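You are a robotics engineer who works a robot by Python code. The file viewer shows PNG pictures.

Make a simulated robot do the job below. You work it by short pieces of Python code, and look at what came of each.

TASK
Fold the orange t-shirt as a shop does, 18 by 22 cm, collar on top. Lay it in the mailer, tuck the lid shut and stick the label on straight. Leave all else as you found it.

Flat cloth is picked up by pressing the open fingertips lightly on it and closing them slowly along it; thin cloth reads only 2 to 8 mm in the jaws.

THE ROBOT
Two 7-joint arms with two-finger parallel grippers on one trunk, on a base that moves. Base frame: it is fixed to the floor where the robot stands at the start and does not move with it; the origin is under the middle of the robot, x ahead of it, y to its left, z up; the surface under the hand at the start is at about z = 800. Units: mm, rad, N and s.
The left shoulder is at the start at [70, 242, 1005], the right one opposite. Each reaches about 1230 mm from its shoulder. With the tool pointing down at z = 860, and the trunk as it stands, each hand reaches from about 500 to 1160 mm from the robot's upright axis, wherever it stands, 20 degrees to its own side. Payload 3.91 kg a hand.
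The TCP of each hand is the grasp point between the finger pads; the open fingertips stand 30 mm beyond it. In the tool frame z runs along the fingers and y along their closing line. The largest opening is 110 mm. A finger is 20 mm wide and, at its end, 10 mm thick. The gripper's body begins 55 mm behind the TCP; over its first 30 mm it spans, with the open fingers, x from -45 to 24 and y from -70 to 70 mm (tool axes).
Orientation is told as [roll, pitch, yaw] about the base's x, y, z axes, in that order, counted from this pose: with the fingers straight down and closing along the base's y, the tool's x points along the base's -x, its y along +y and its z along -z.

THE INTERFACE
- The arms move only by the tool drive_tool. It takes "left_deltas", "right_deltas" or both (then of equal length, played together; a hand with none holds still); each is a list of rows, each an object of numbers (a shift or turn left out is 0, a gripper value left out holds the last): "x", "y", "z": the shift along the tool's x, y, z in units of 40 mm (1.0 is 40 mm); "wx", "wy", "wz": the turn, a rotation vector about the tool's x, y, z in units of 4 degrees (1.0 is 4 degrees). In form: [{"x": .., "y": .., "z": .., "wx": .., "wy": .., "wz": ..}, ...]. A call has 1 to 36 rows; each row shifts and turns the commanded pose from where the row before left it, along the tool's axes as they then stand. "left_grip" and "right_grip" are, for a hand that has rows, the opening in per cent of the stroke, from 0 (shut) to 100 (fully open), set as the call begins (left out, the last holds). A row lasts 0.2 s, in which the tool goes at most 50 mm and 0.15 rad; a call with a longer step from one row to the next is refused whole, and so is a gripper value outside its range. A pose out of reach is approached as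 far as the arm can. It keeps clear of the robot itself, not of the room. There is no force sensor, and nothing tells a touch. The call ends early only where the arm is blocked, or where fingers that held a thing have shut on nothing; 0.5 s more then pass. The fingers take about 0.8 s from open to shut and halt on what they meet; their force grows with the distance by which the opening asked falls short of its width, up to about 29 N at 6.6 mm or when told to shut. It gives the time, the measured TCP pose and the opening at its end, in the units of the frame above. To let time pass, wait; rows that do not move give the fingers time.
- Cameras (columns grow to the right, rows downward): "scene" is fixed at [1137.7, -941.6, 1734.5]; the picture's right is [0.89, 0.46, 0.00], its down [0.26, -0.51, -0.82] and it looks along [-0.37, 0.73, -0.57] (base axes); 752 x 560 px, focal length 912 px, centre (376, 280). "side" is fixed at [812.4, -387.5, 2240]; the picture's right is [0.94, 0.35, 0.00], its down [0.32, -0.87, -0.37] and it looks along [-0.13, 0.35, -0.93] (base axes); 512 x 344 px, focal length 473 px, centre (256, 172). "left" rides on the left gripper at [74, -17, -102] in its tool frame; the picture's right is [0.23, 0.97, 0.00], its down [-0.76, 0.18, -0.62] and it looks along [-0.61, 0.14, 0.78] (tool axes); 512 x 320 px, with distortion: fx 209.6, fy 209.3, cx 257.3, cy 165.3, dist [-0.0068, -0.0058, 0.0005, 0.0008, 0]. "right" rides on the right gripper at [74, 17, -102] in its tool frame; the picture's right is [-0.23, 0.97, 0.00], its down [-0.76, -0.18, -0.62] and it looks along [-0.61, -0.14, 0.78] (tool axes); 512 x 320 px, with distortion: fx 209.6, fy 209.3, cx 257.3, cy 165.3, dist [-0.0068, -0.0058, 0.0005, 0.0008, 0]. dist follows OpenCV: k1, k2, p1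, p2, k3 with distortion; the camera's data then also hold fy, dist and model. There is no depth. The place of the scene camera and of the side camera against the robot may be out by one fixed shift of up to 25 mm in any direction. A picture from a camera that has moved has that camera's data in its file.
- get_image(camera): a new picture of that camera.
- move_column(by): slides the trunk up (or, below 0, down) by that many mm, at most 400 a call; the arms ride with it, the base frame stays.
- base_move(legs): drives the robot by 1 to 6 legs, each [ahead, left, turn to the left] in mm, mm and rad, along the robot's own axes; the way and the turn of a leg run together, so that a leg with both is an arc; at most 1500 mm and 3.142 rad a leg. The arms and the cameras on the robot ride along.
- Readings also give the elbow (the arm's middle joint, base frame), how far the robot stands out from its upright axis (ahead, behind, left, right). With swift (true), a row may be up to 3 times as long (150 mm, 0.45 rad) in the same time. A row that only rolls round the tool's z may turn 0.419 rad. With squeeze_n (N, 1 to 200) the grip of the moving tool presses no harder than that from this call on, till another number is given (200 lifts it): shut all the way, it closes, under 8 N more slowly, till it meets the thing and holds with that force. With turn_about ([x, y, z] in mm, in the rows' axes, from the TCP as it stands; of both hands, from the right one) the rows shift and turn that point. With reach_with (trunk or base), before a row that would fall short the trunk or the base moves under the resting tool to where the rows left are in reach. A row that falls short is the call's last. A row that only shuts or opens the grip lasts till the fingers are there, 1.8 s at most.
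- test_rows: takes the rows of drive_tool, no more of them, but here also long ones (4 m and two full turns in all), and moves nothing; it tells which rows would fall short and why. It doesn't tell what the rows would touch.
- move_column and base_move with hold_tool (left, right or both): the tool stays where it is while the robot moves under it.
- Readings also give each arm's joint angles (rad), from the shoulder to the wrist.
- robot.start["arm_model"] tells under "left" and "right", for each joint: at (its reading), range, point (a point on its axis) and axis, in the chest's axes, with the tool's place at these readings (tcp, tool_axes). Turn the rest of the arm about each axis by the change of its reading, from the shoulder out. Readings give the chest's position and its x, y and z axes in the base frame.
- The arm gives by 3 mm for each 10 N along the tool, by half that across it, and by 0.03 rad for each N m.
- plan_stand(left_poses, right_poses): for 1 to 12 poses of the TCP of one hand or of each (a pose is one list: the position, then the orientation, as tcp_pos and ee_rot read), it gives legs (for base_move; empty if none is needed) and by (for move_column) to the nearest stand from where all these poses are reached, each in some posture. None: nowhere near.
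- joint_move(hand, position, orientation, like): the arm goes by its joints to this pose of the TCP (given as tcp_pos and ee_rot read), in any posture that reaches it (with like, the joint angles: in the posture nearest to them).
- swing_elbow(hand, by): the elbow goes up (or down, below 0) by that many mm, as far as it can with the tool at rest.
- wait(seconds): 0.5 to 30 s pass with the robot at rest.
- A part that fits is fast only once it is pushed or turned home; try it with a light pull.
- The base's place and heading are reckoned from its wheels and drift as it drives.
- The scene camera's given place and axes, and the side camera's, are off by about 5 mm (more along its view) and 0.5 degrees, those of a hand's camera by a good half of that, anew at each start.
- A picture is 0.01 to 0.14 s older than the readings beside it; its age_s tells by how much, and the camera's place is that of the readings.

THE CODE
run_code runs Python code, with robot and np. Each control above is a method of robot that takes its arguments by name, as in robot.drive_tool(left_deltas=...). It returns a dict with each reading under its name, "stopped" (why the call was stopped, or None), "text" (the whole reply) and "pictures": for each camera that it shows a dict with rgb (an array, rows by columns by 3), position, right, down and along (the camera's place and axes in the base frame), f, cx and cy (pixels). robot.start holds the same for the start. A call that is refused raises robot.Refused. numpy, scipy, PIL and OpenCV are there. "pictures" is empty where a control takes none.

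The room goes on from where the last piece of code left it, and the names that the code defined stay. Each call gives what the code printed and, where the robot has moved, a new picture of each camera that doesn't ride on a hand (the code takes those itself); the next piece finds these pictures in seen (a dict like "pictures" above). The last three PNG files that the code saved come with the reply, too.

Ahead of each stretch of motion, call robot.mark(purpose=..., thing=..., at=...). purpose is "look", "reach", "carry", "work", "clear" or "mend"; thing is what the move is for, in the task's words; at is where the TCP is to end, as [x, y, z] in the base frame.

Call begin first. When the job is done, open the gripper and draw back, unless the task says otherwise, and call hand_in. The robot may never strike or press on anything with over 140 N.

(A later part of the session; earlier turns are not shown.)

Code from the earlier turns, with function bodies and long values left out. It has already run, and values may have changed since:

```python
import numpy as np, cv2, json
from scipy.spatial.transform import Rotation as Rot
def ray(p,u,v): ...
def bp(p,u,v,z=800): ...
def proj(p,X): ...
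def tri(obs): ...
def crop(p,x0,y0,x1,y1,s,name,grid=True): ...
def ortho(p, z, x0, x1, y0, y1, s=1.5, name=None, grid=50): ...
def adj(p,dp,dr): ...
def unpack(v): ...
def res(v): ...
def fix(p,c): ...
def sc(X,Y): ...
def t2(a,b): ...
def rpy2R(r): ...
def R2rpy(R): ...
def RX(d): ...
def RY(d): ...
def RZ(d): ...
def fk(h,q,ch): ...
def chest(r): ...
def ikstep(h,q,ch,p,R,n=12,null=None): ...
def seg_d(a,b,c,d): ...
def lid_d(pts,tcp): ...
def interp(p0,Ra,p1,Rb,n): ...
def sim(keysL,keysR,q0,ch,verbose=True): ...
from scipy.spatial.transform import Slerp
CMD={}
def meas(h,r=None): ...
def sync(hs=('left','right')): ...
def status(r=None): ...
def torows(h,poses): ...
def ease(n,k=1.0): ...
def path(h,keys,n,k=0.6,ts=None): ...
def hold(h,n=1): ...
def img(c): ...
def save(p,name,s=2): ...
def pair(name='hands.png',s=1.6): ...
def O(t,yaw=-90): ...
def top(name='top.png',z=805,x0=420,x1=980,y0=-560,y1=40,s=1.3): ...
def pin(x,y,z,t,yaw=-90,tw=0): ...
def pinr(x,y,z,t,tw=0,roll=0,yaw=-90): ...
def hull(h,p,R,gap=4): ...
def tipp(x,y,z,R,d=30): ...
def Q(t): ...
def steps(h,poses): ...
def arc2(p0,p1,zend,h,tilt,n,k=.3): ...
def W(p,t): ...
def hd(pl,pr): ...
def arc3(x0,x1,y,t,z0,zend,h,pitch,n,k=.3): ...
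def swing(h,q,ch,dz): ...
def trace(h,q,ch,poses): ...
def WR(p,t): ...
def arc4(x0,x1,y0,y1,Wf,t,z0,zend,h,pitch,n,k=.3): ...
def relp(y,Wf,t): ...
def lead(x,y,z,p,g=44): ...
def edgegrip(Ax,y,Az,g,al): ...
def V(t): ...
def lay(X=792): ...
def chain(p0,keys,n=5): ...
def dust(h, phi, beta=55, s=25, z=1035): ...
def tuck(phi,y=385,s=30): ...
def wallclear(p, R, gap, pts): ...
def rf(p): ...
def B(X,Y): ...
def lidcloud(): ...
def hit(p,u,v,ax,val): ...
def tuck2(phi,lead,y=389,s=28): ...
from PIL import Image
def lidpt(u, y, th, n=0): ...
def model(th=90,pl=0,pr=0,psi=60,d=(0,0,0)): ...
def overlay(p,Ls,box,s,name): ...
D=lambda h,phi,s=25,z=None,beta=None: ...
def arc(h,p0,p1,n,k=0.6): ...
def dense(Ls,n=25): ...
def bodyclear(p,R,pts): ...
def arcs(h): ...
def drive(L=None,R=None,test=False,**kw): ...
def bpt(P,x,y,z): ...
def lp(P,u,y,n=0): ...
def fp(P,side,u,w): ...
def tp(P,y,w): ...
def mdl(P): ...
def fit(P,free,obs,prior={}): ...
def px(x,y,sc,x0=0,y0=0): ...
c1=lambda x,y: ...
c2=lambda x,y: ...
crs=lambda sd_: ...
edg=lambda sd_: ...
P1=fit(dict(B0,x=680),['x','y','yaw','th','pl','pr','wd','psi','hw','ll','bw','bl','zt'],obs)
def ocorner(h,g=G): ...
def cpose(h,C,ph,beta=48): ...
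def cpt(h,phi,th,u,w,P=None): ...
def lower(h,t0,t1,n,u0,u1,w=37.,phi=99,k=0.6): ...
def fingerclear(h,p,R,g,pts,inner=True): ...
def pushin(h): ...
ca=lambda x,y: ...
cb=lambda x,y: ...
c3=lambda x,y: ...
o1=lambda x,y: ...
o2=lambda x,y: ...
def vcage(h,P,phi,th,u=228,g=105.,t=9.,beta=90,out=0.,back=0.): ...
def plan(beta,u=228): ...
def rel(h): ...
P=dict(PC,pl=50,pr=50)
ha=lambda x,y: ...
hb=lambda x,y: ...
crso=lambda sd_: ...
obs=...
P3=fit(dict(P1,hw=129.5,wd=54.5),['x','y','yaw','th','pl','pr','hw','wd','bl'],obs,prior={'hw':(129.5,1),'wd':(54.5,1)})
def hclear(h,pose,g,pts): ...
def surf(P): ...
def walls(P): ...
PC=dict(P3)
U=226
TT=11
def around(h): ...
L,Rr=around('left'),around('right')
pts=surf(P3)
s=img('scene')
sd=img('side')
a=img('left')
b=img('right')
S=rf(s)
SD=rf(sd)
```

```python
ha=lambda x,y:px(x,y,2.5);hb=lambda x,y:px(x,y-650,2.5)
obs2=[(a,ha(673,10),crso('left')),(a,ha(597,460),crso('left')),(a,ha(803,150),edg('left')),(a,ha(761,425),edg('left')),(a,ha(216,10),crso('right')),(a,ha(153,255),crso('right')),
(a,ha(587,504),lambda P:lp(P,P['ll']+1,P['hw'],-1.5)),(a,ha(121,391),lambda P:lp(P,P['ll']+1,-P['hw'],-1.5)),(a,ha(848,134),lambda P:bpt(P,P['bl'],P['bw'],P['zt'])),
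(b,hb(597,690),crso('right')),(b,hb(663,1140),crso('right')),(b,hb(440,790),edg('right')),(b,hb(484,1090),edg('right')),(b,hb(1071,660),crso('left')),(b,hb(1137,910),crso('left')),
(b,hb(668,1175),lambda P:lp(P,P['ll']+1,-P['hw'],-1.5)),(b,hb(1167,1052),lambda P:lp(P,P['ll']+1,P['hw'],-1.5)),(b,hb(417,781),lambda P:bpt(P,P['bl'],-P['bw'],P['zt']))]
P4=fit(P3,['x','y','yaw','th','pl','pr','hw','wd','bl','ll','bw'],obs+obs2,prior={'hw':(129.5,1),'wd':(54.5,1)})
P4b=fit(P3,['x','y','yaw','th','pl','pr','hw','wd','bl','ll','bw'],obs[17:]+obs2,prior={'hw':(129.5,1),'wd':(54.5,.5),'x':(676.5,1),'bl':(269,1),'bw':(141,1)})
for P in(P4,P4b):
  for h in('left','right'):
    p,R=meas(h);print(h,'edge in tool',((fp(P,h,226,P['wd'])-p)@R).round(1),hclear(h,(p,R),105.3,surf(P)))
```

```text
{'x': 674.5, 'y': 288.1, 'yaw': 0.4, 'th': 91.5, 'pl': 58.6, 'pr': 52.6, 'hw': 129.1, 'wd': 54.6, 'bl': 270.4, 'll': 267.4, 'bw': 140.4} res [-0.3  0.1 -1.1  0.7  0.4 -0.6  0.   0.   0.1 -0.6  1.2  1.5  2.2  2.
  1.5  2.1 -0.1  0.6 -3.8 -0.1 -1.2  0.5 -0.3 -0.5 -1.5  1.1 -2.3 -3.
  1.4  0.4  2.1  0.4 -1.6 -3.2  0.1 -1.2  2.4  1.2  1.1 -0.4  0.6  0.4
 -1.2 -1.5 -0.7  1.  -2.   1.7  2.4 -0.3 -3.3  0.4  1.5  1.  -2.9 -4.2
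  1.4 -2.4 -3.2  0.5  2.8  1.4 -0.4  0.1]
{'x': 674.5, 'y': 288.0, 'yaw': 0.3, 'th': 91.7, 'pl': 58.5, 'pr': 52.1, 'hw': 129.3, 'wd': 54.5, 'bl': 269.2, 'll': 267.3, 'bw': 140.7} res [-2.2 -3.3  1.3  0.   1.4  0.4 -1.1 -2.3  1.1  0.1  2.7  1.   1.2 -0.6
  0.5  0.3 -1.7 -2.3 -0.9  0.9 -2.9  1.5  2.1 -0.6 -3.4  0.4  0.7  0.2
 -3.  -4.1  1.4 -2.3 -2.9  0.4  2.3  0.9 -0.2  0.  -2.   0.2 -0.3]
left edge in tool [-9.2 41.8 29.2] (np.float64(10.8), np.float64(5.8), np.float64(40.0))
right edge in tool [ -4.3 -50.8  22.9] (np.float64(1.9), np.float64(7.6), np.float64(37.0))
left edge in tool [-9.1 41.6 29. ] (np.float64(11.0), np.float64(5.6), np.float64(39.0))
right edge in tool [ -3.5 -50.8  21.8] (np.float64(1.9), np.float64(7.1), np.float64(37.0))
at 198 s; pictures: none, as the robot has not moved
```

```python
PC=dict(P4b,yaw=0.2,pl=57.,pr=53.);U=227
def fold(h):
    ph=PC['pl' if h=='left' else 'pr']
    o0=3. if h=='left' else 1.
    P_=[vcage(h,PC,ph+(97-ph)*e,PC['th']-1.5*e,u=U,t=TT,beta=48,back=4*(1-e)) for e in ease(6,0.7)]
    return P_
L,Rr=fold('left'),fold('right');print(steps('left',L),steps('right',Rr))
robot.mark(purpose='work',thing='mailer lid with its side flaps',at=[float(v) for v in Rr[-1][0]])
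drive(L,Rr)
def look(P,n=('o1.png','o2.png','o3.png')):
    global s,sd,a,b,S,SD
    s=img('scene');sd=img('side');a=img('left');b=img('right');S=rf(s);SD=rf(sd)
    overlay(S,mdl(P),(370,30,660,390),3.5,n[0]);overlay(SD,mdl(P),(230,10,410,215),6,n[1])
    Image.fromarray(np.vstack([overlay(a,mdl(P),(0,0,512,260),2.5,None),overlay(b,mdl(P),(0,0,512,260),2.5,None)])).save(n[2])
look(dict(PC,th=PC['th']-1.5,pl=97,pr=97))
```

```text
0.28 0.22
t 200.1 stopped None base [14.8, 264.9, -0.008] chest [25.0, 262.7, 1281.3]
  left [ 682.2  382.  1103.5] [-0.002, -0.836, -0.665] gap 104.6 | off cmd [ 0.8  0.3 -0.2] [ 0.   0.3 -0.5] | elbow [410.0, 936.0, 1334.0] [1.768, 0.995, -1.904, 2.335, 0.824, -0.792, 1.023]
  right [ 681.8  193.2 1101.9] [-0.007, -0.84, 0.684] gap 105.9 | off cmd [-0.3 -1.  -1.8] [-0.1 -0.1  0.8] | elbow [453.0, -371.0, 1347.0] [1.775, 0.86, -1.911, 2.311, 0.77, -0.82, 1.129]
at 200 s; pictures: scene, side, o1.png, o2.png, o3.png
```

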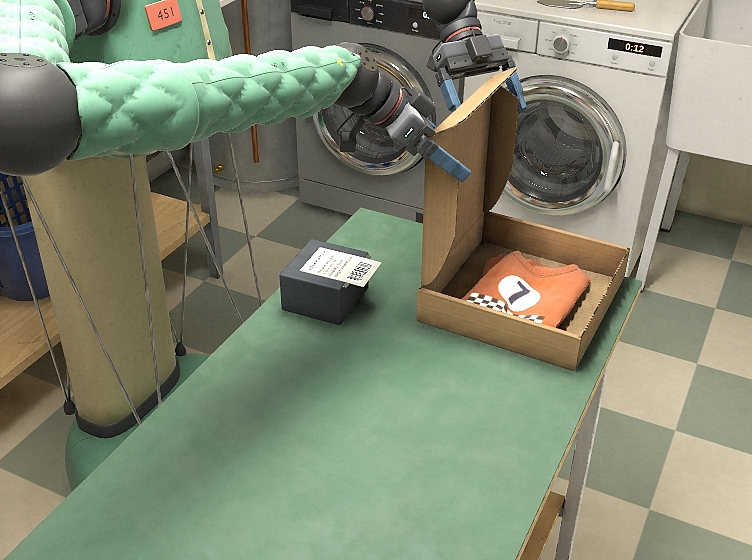

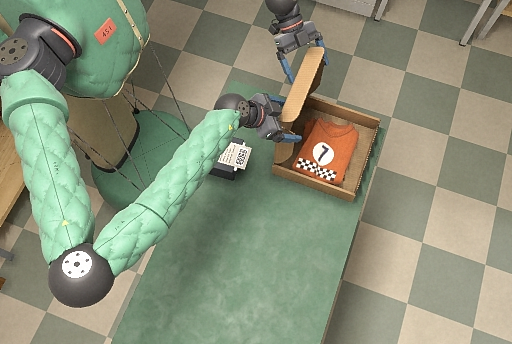

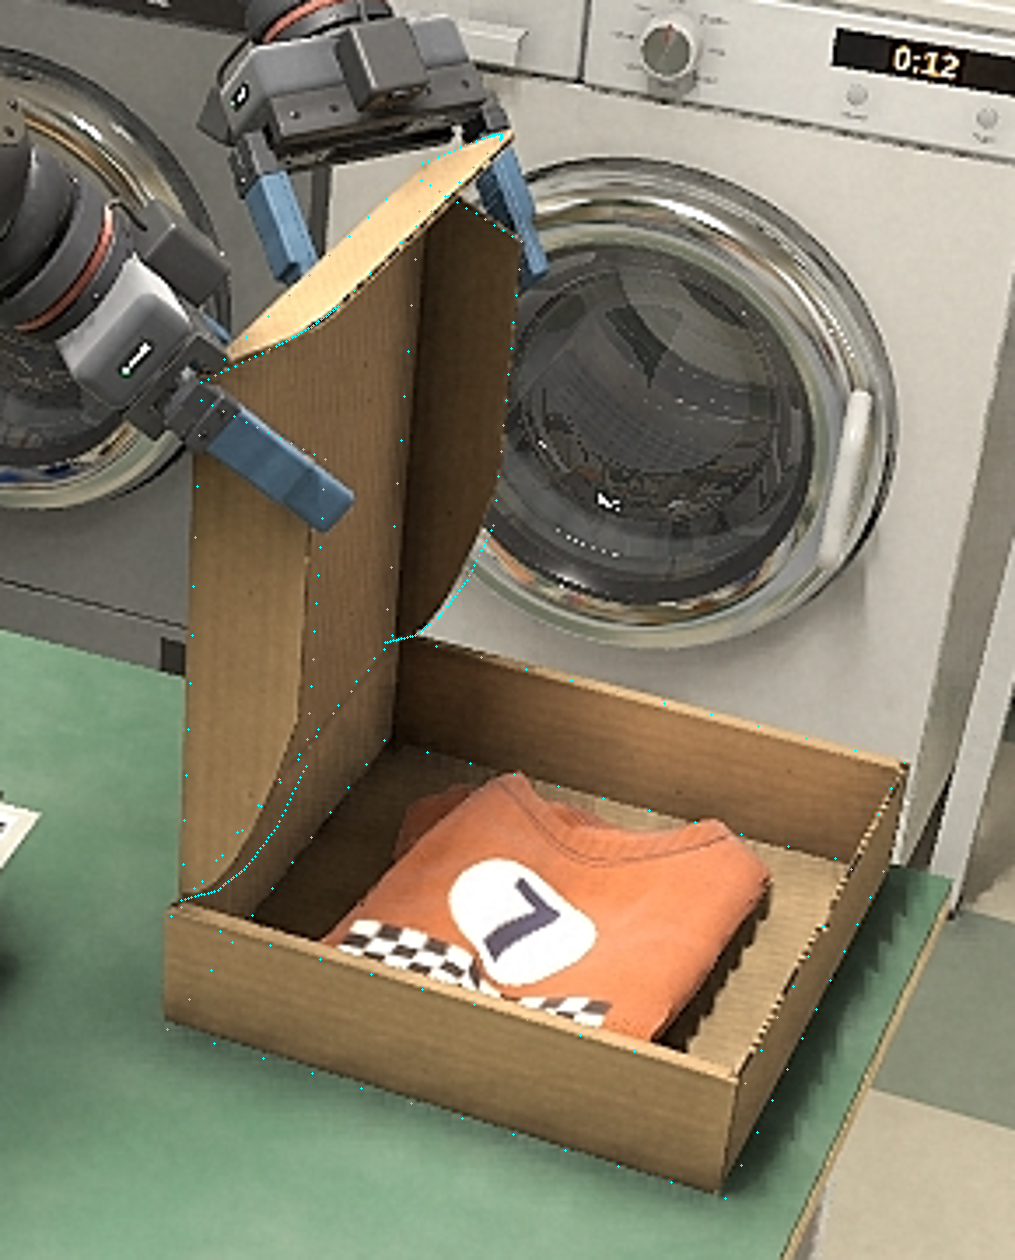

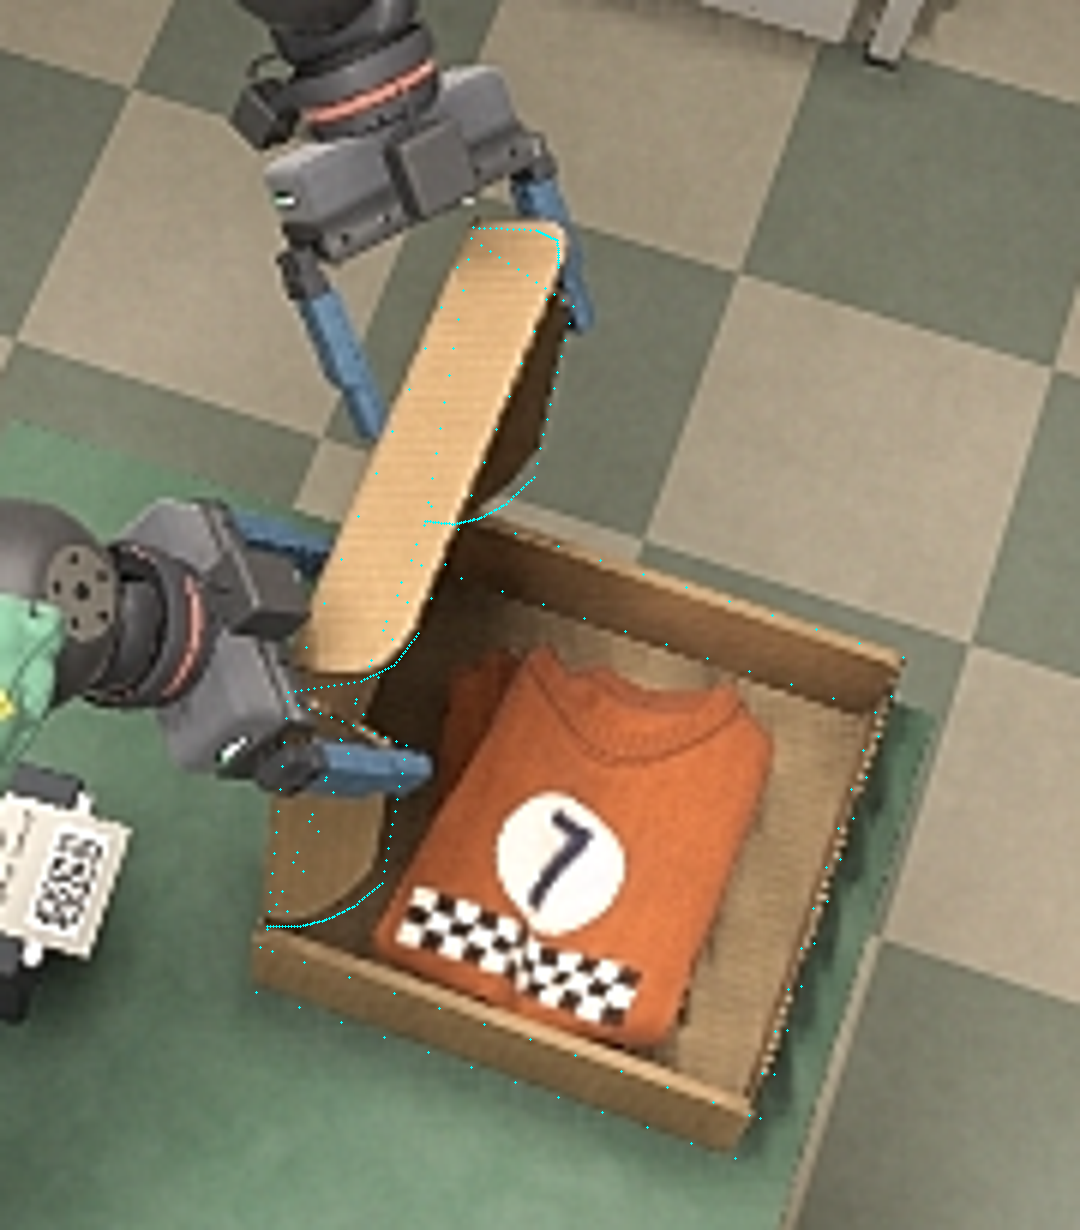

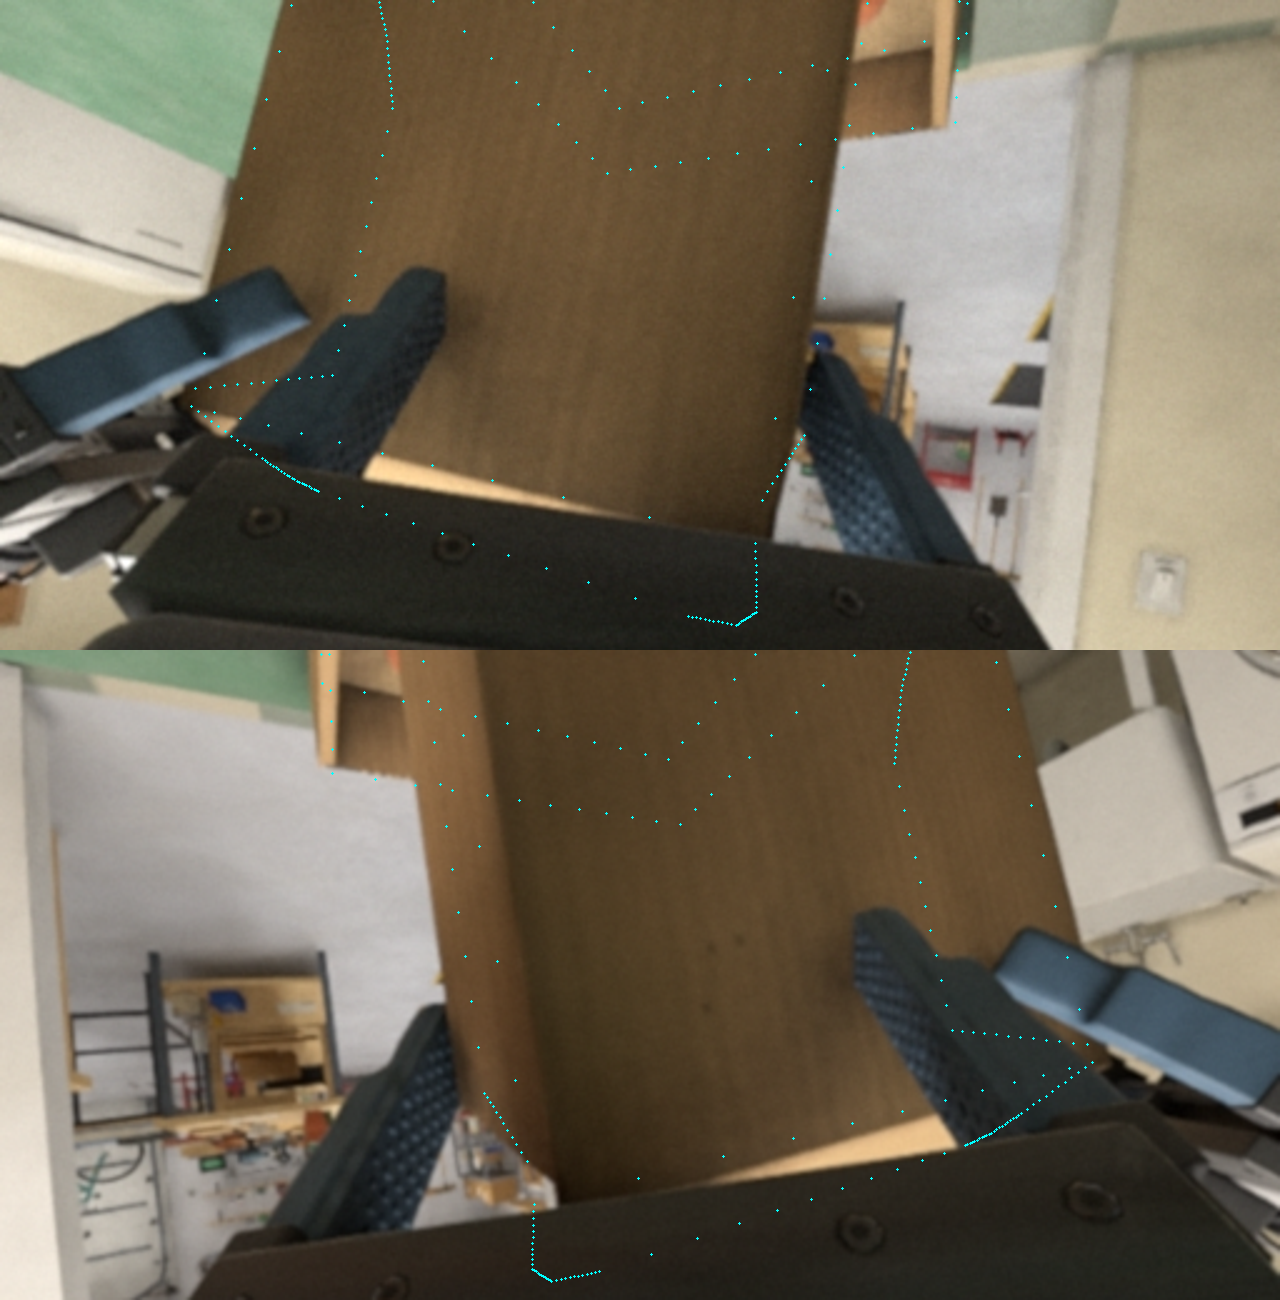

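```python
o1=lambda x,y:px(x,y,3.5,370,30);o2=lambda x,y:px(x,y,6,230,10)
def bpt(P,x,y,z): return np.array([P['x'],P['y'],0])+RZ(P['yaw'])@(RX(P.get('roll',0))@RY(P.get('pitch',0))@np.array([x-135,y,z-801])+np.array([135,0,801+P.get('dz',0)]))
edo=lambda sd_:(lambda P:[fp(P,sd_,u,P['wd'])+np.array([0,1.5 if sd_=='left' else -1.5,0]) for u in(118,243)])
obs=[(S,o1(164,1016),lambda P:bpt(P,0,-P['bw'],801)),(S,o1(720,1192),lambda P:bpt(P,P['bl'],-P['bw'],801)),(S,o1(736,1080),lambda P:bpt(P,P['bl'],-P['bw'],P['zt'])),(S,o1(909,765),lambda P:bpt(P,P['bl'],P['bw'],P['zt'])),(S,o1(167,907),lambda P:bpt(P,0,-P['bw'],P['zt'])),
(S,o1(193,470),crso('right')),(S,o1(180,880),crso('right')),(S,o1(308,540),edg('right')),(S,o1(296,720),edg('right')),(S,o1(426,240),crs('left')),(S,o1(400,620),crs('left')),(S,o1(521,250),edg('left')),(S,o1(499,470),edg('left')),
(SD,o2(903,657),lambda P:bpt(P,P['bl'],P['bw'],P['zt'])),(SD,o2(751,1117),lambda P:bpt(P,P['bl'],-P['bw'],P['zt'])),(SD,o2(255,940),lambda P:bpt(P,0,-P['bw'],P['zt'])),(SD,o2(476,224),lambda P:lp(P,P['ll']+1,P['hw'],-1.5)),
(a,ha(857,10),crso('left')),(a,ha(771,530),crso('left')),(a,ha(281,10),crso('right')),(a,ha(211,280),crso('right')),(a,ha(948,126),lambda P:bpt(P,P['bl'],P['bw'],P['zt'])),
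(b,hb(482,670),crso('right')),(b,hb(556,1185),crso('right')),(b,hb(401,665),edo('right')),(b,hb(448,1010),edo('right')),(b,hb(1008,660),crso('left')),(b,hb(1079,930),crso('left')),(b,hb(322,765),lambda P:bpt(P,P['bl'],-P['bw'],P['zt']))]
P5=fit(dict(PC,pl=100,pr=92,dz=0.,roll=0.,pitch=0.),['x','y','yaw','th','pl','pr','dz','roll','pitch'],obs,prior={'dz':(0,1.),'roll':(0,.5),'pitch':(0,.5)})
for h in('left','right'):
    p,R=meas(h);print(h,'edge in tool',((fp(P5,h,228,P5['wd'])-p)@R).round(1),hclear(h,(p,R),105.3,surf(P5)))
crop(b,100,0,260,230,6,'c1.png');crop(a,280,0,440,230,6,'c2.png');crop(S,405,180,500,330,8,'c3.png')
```

```text
{'x': 673.4, 'y': 292.5, 'yaw': -0.8, 'th': 90.8, 'pl': 98.2, 'pr': 87.7, 'dz': 0.6, 'roll': 0.2, 'pitch': 0.2} res [-0.1  1.2 -1.1  1.4  0.1  0.5 -0.5 -0.6  0.4  0.4  1.9  1.2  0.9  0.1
  2.3  2.5  0.3 -0.3  0.5  0.2  0.3  0.   0.3 -0.5 -0.8 -1.2 -0.2  2.1
 -1.1 -2.   2.4 -0.7 -1.7  0.2  0.1  0.1 -2.6 -3.6  3.7  1.7  0.6  0.4
  0.4]
left edge in tool [-4.  51.4 18.5] (np.float64(1.1), np.float64(2.0), np.float64(12.0))
right edge in tool [ -0.9 -52.7  14.5] (np.float64(0.0), np.float64(0.9), np.float64(13.0))
at 200 s; pictures: c1.png, c2.png, c3.png
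```

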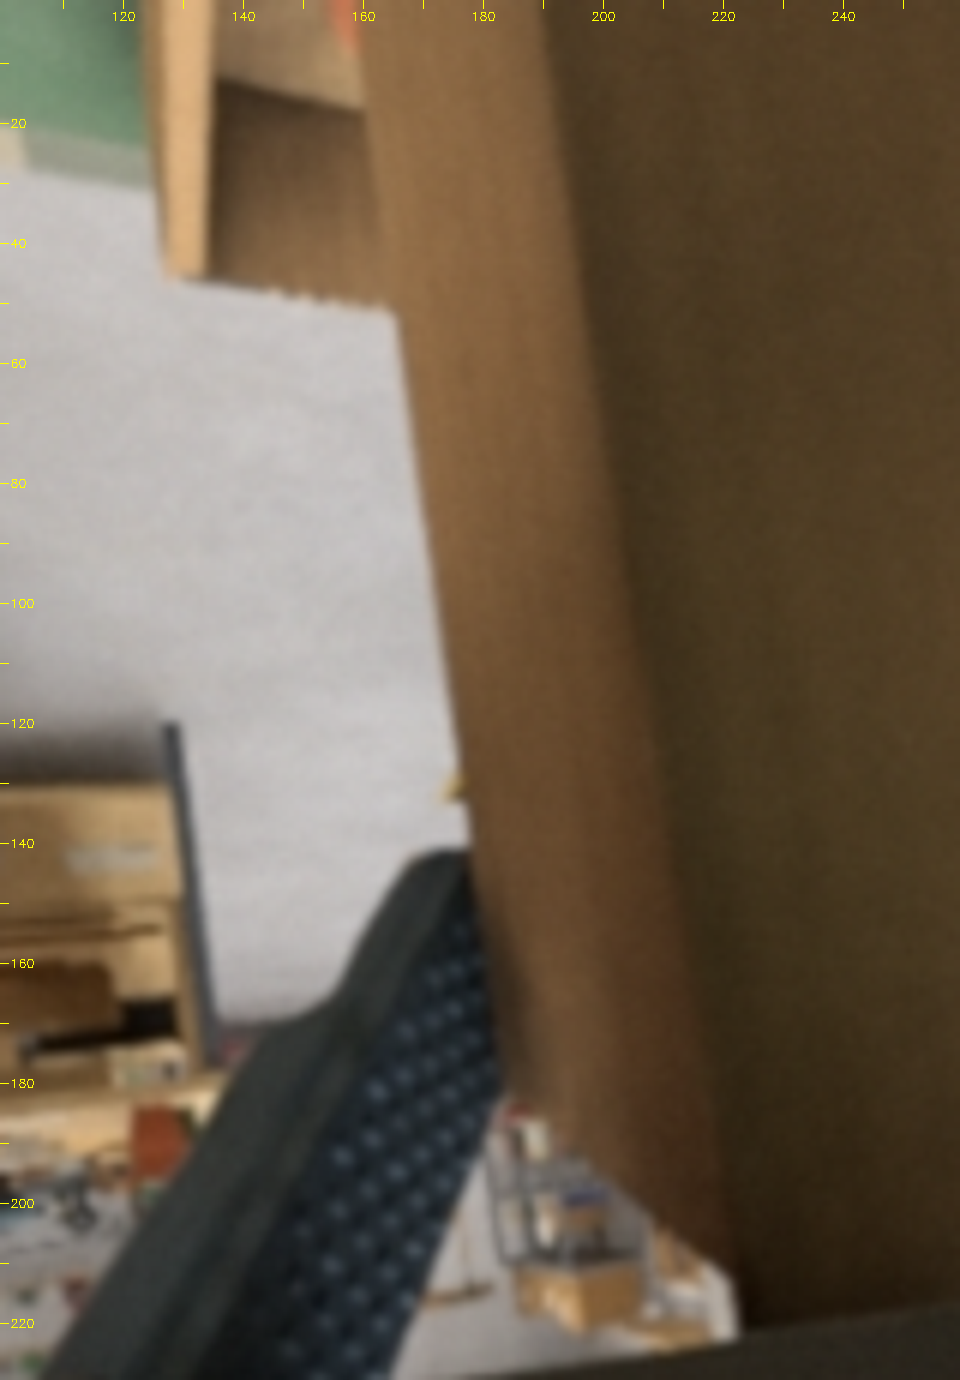

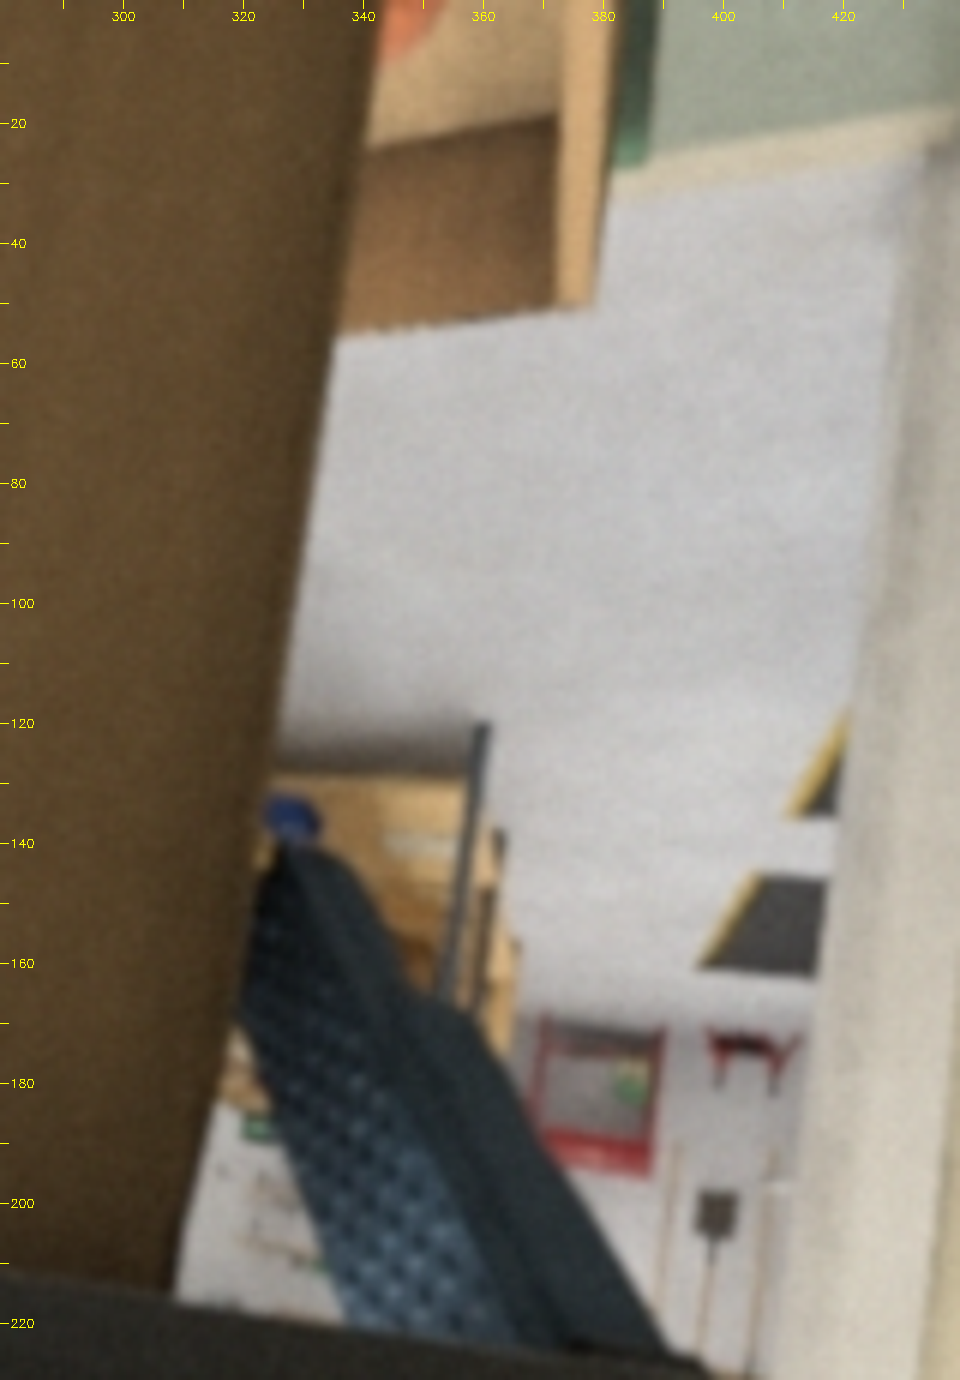

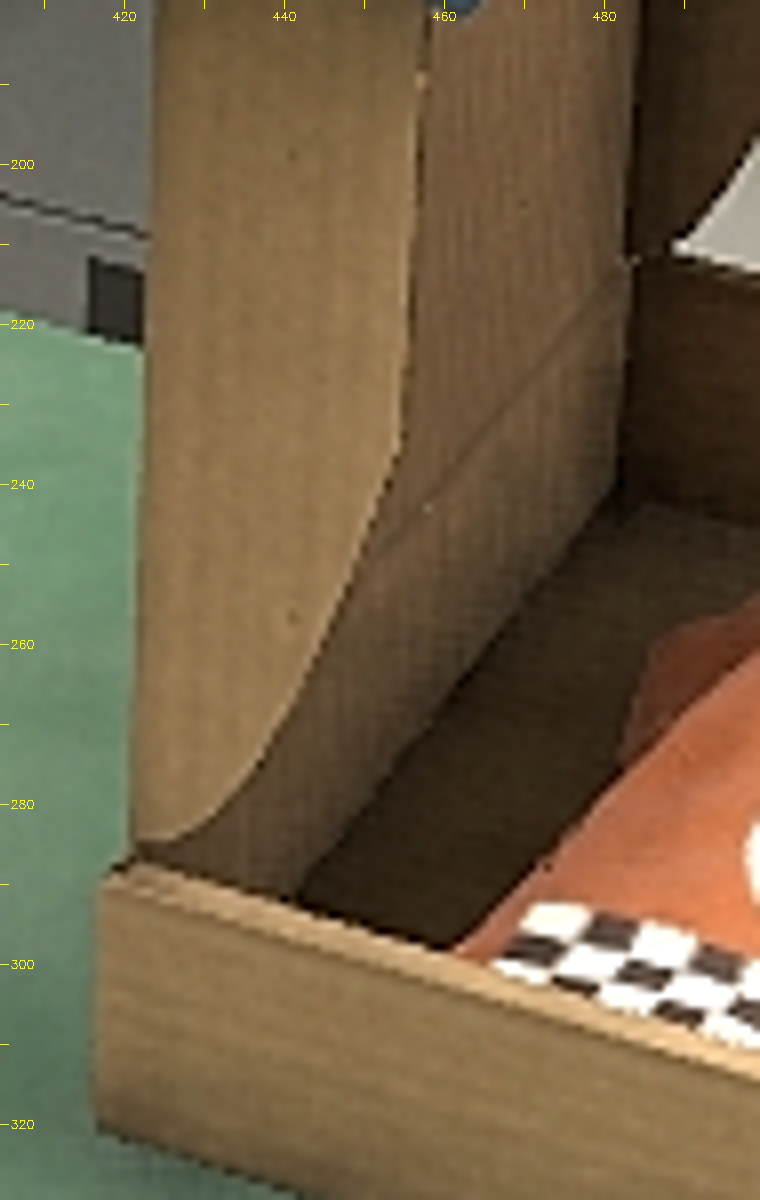

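```python
PC=dict(PC,x=674.,y=287.5,yaw=-0.1)
def vc(h,phi,th,u=U): return vcage(h,PC,phi,th,u=u,t=TT,beta=48,back=1.3*(phi-97)/8)
def low1(h):
    return [vc(h,97+8*min(1,e*2.5),90.2+(42-90.2)*e,U-3*min(1,e*2)) for e in ease(12,0.6)]
L,Rr=low1('left'),low1('right');print(steps('left',L),steps('right',Rr))
robot.mark(purpose='work',thing='mailer lid',at=[float(v) for v in vc('right',105,19.5,U-3)[0]])
drive(L,Rr)
P6=dict(P5,dz=0,roll=0,pitch=0,th=42,pl=103,pr=96)
look(P6)
```

```text
0.6 0.6
t 203.1 stopped None base [14.9, 264.9, -0.008] chest [28.5, 262.5, 1280.7]
  left [ 854.5  373.9 1017.7] [-0.48, -0.107, -0.428] gap 104.2 | off cmd [0.1 0.4 0.2] [-0.2 -0.  -0. ] | elbow [528.0, 816.0, 1312.0] [1.667, 0.688, -1.871, 1.593, 2.073, -1.045, 0.272]
  right [ 854.2  199.5 1017.8] [0.482, -0.112, 0.431] gap 105.8 | off cmd [ 0.1 -1.4  0.3] [ 0.4 -0.2  0.4] | elbow [545.9, -259.0, 1314.0] [1.663, 0.597, -1.868, 1.569, 2.07, -1.021, 0.316]
at 203 s; pictures: scene, side, o1.png, o2.png, o3.png
```

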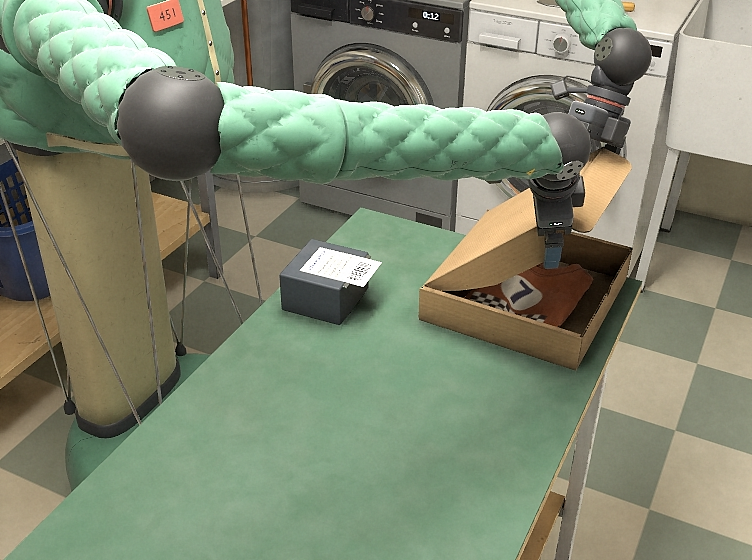

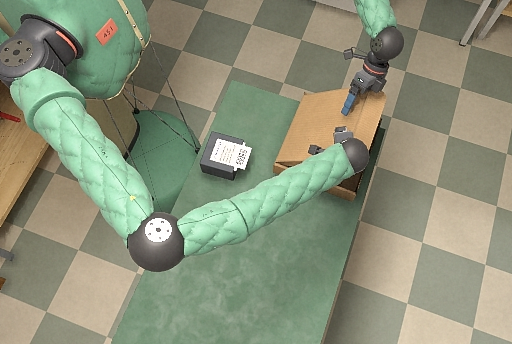

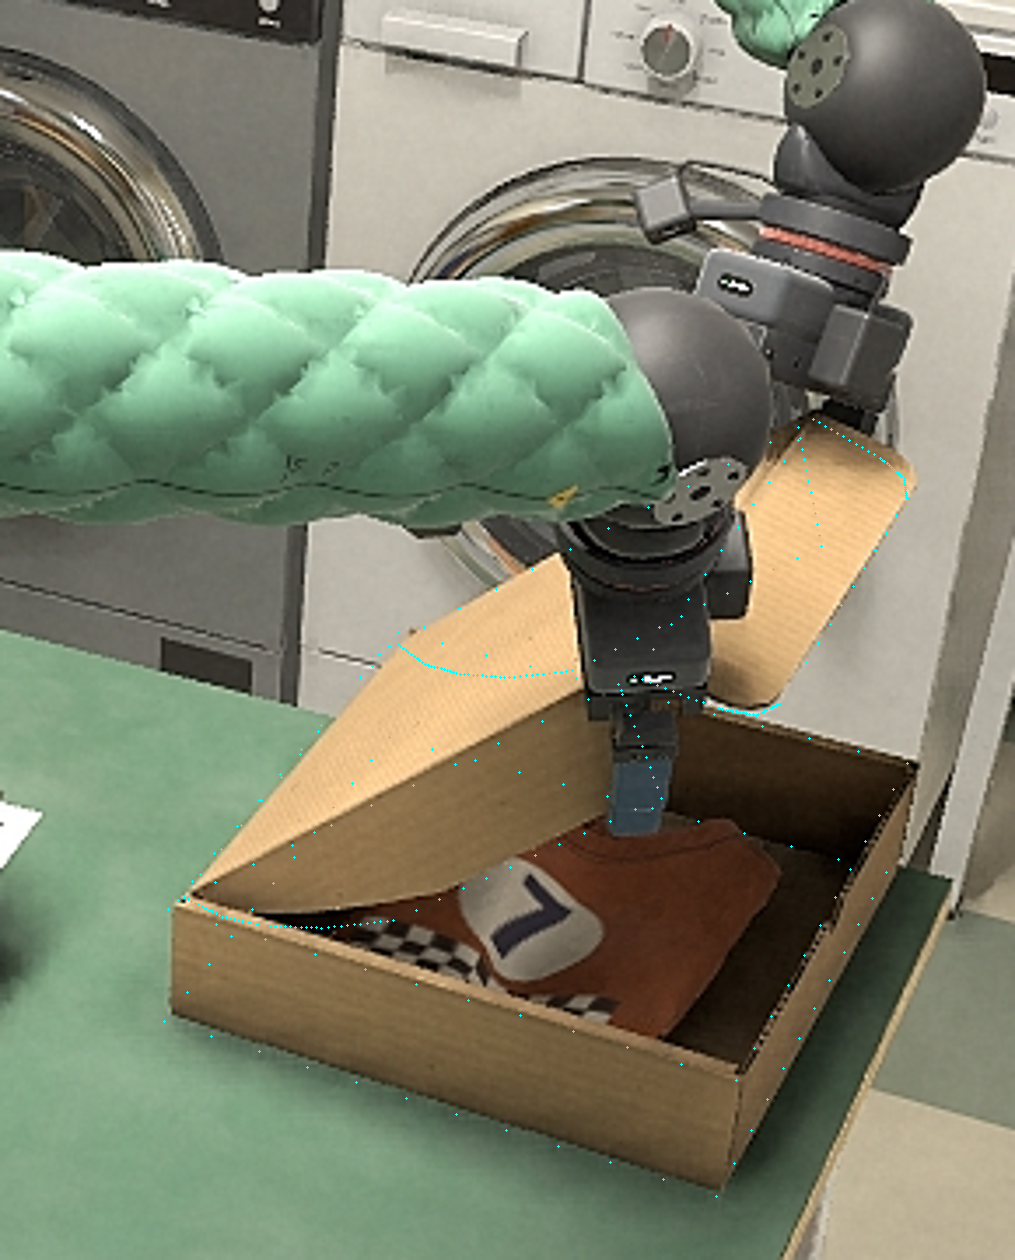

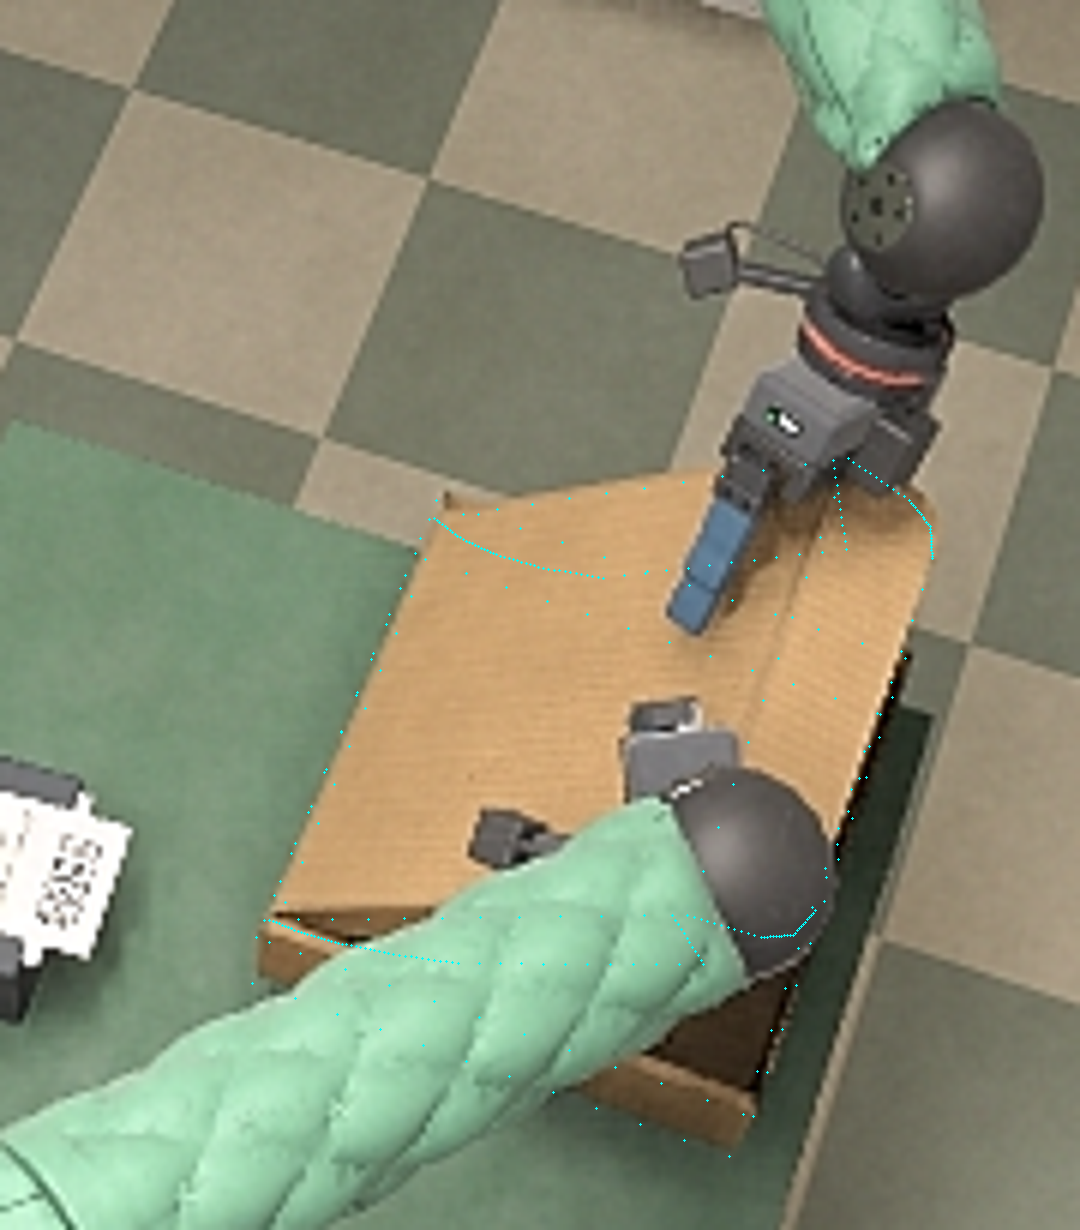

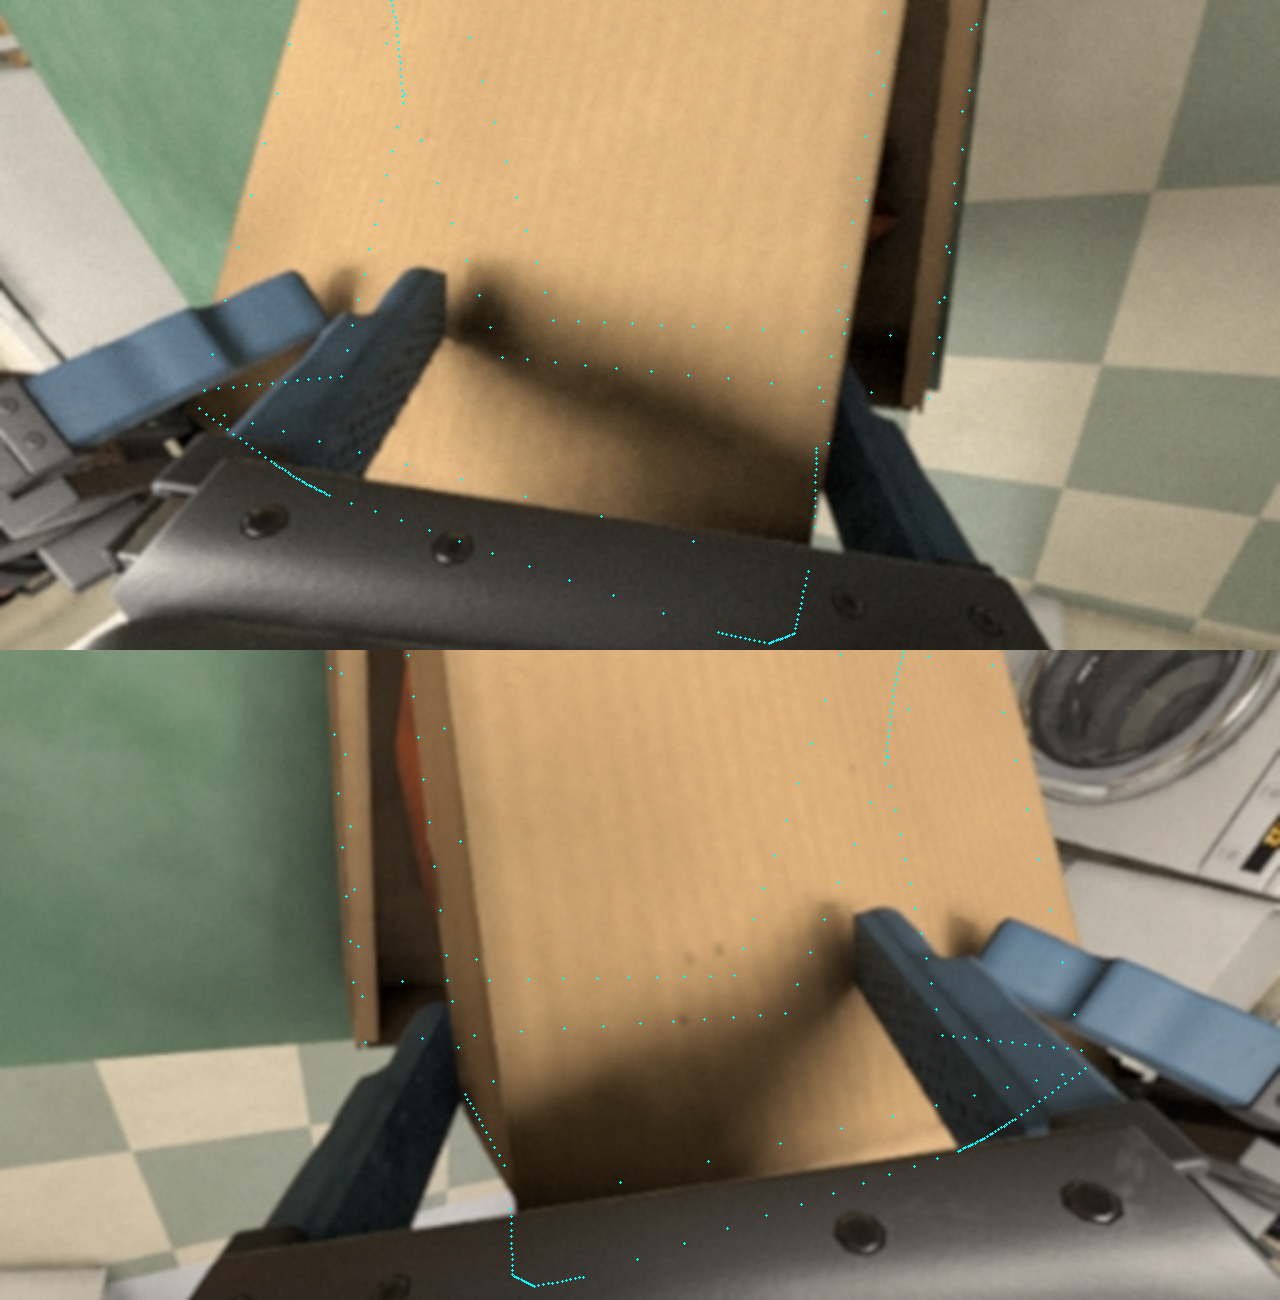

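```python
P6=dict(P6,x=674.5,y=295.5,yaw=-1.3)
for th in(20,19,18,17): print(th,[hclear(h,vc(h,105,th,U-3),105,walls(P6)) for h in('left','right')])
def low2(h): return [vc(h,105,42+(18.5-42)*e,U-3) for e in ease(7,0.7)]
L,Rr=low2('left'),low2('right');print(steps('left',L),steps('right',Rr))
drive(L,Rr)
P6=dict(P6,th=18.5,pl=106,pr=96)
look(P6)
```

```text
20 [(np.float64(17.5), np.float64(96.2), np.float64(75.0)), (np.float64(14.1), np.float64(95.5), np.float64(76.0))]
19 [(np.float64(14.3), np.float64(92.5), np.float64(70.0)), (np.float64(10.7), np.float64(91.8), np.float64(72.0))]
18 [(np.float64(11.4), np.float64(88.8), np.float64(66.0)), (np.float64(7.4), np.float64(88.1), np.float64(68.0))]
17 [(np.float64(9.2), np.float64(85.1), np.float64(61.0)), (np.float64(4.2), np.float64(84.4), np.float64(63.0))]
0.52 0.52
STOPPED t: 205.3
left_tcp_pos: [900.4, 373.9, 932.1]
left_ee_rot: [-0.649, 0.269, -0.443]
left_finger_gap: 104.2
left_joint angles: [1.506, 0.504, -1.847, 1.173, 2.334, -1.393, 0.147]
left_elbow: [577.0, 730.0, 1239.0]
right_tcp_pos: [901.0, 199.3, 932.2]
right_ee_rot: [0.656, 0.263, 0.443]
right_finger_gap: 105.4
right_joint angles: [1.497, 0.421, -1.838, 1.141, 2.344, -1.372, 0.175]
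right_elbow: [586.0, -173.0, 1234.0]
left joints allow a turn about the tool's z of: [3.142, -3.142]
right joints allow a turn about the tool's z of: [2.967, -3.316]
trunk travel left (down, up): [-726.0, 214.0]
robot x, y, heading: [14.8, 264.9, -0.008]
stands out: [1040.0, 270.0, 570.0, 520.0]
chest position: [30.1, 262.7, 1280.2]
chest axes: [[0.9999, -0.0089, -0.0125], [0.0089, 1.0, -0.0004], [0.0125, 0.0003, 0.9999]]
stopped in row 7 (right hand): the held thing left the tool; the commanded pose is now the measured one
t 205.3 stopped stopped in row 7 (right hand): the held thing left the tool; the commanded pose is now the measured one base [14.8, 264.9, -0.008] chest [30.1, 262.7, 1280.2]
  left [900.4 373.9 932.1] [-0.649, 0.269, -0.443] gap 104.2 | off cmd [-0.3  0.5 -0.7] [ 0.   0.1 -0. ] | elbow [577.0, 730.0, 1239.0] [1.506, 0.504, -1.847, 1.173, 2.334, -1.393, 0.147]
  right [901.  199.3 932.2] [0.656, 0.263, 0.443] gap 105.4 | off cmd [ 0.6 -1.5 -0.6] [ 0.5 -0.1  0.1] | elbow [586.0, -173.0, 1234.0] [1.497, 0.421, -1.838, 1.141, 2.344, -1.372, 0.175]
Traceback (most recent call last):
  File "code96", line 5, in <module>
    drive(L,Rr)
    ~~~~~^^^^^^
  File "code82", line 7, in drive
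    sync(); raise RuntimeError('stopped: '+str(r['stopped']))
            ^^^^^^^^^^^^^^^^^^^^^^^^^^^^^^^^^^^^^^^^^^^^^^^^^
RuntimeError: stopped: stopped in row 7 (right hand): the held thing left the tool; the commanded pose is now the measured one
at 205 s; pictures: scene, side
```

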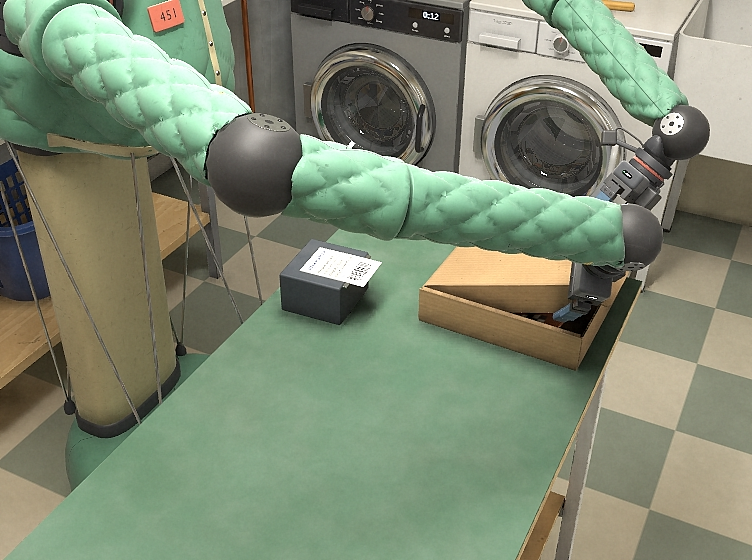

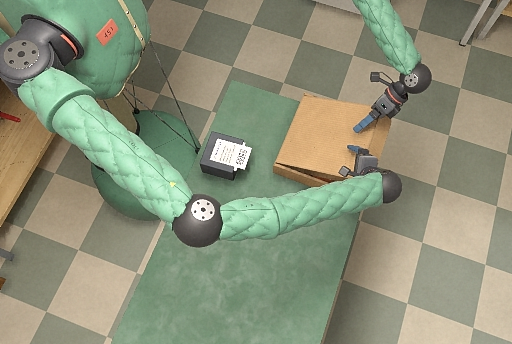

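```python
P6=dict(P6,th=18.5,pl=106,pr=96)
s=img('scene');sd=img('side');a=img('left');b=img('right');S=rf(s);SD=rf(sd)
overlay(S,mdl(P6),(400,170,680,390),4.5,'o1.png');overlay(SD,mdl(P6),(255,70,420,215),7,'o2.png')
Image.fromarray(np.vstack([overlay(a,mdl(P6),(0,0,512,260),2.5,None),overlay(b,mdl(P6),(0,0,512,260),2.5,None)])).save('o3.png')
```

```text
at 205 s; pictures: o1.png, o2.png, o3.png
```

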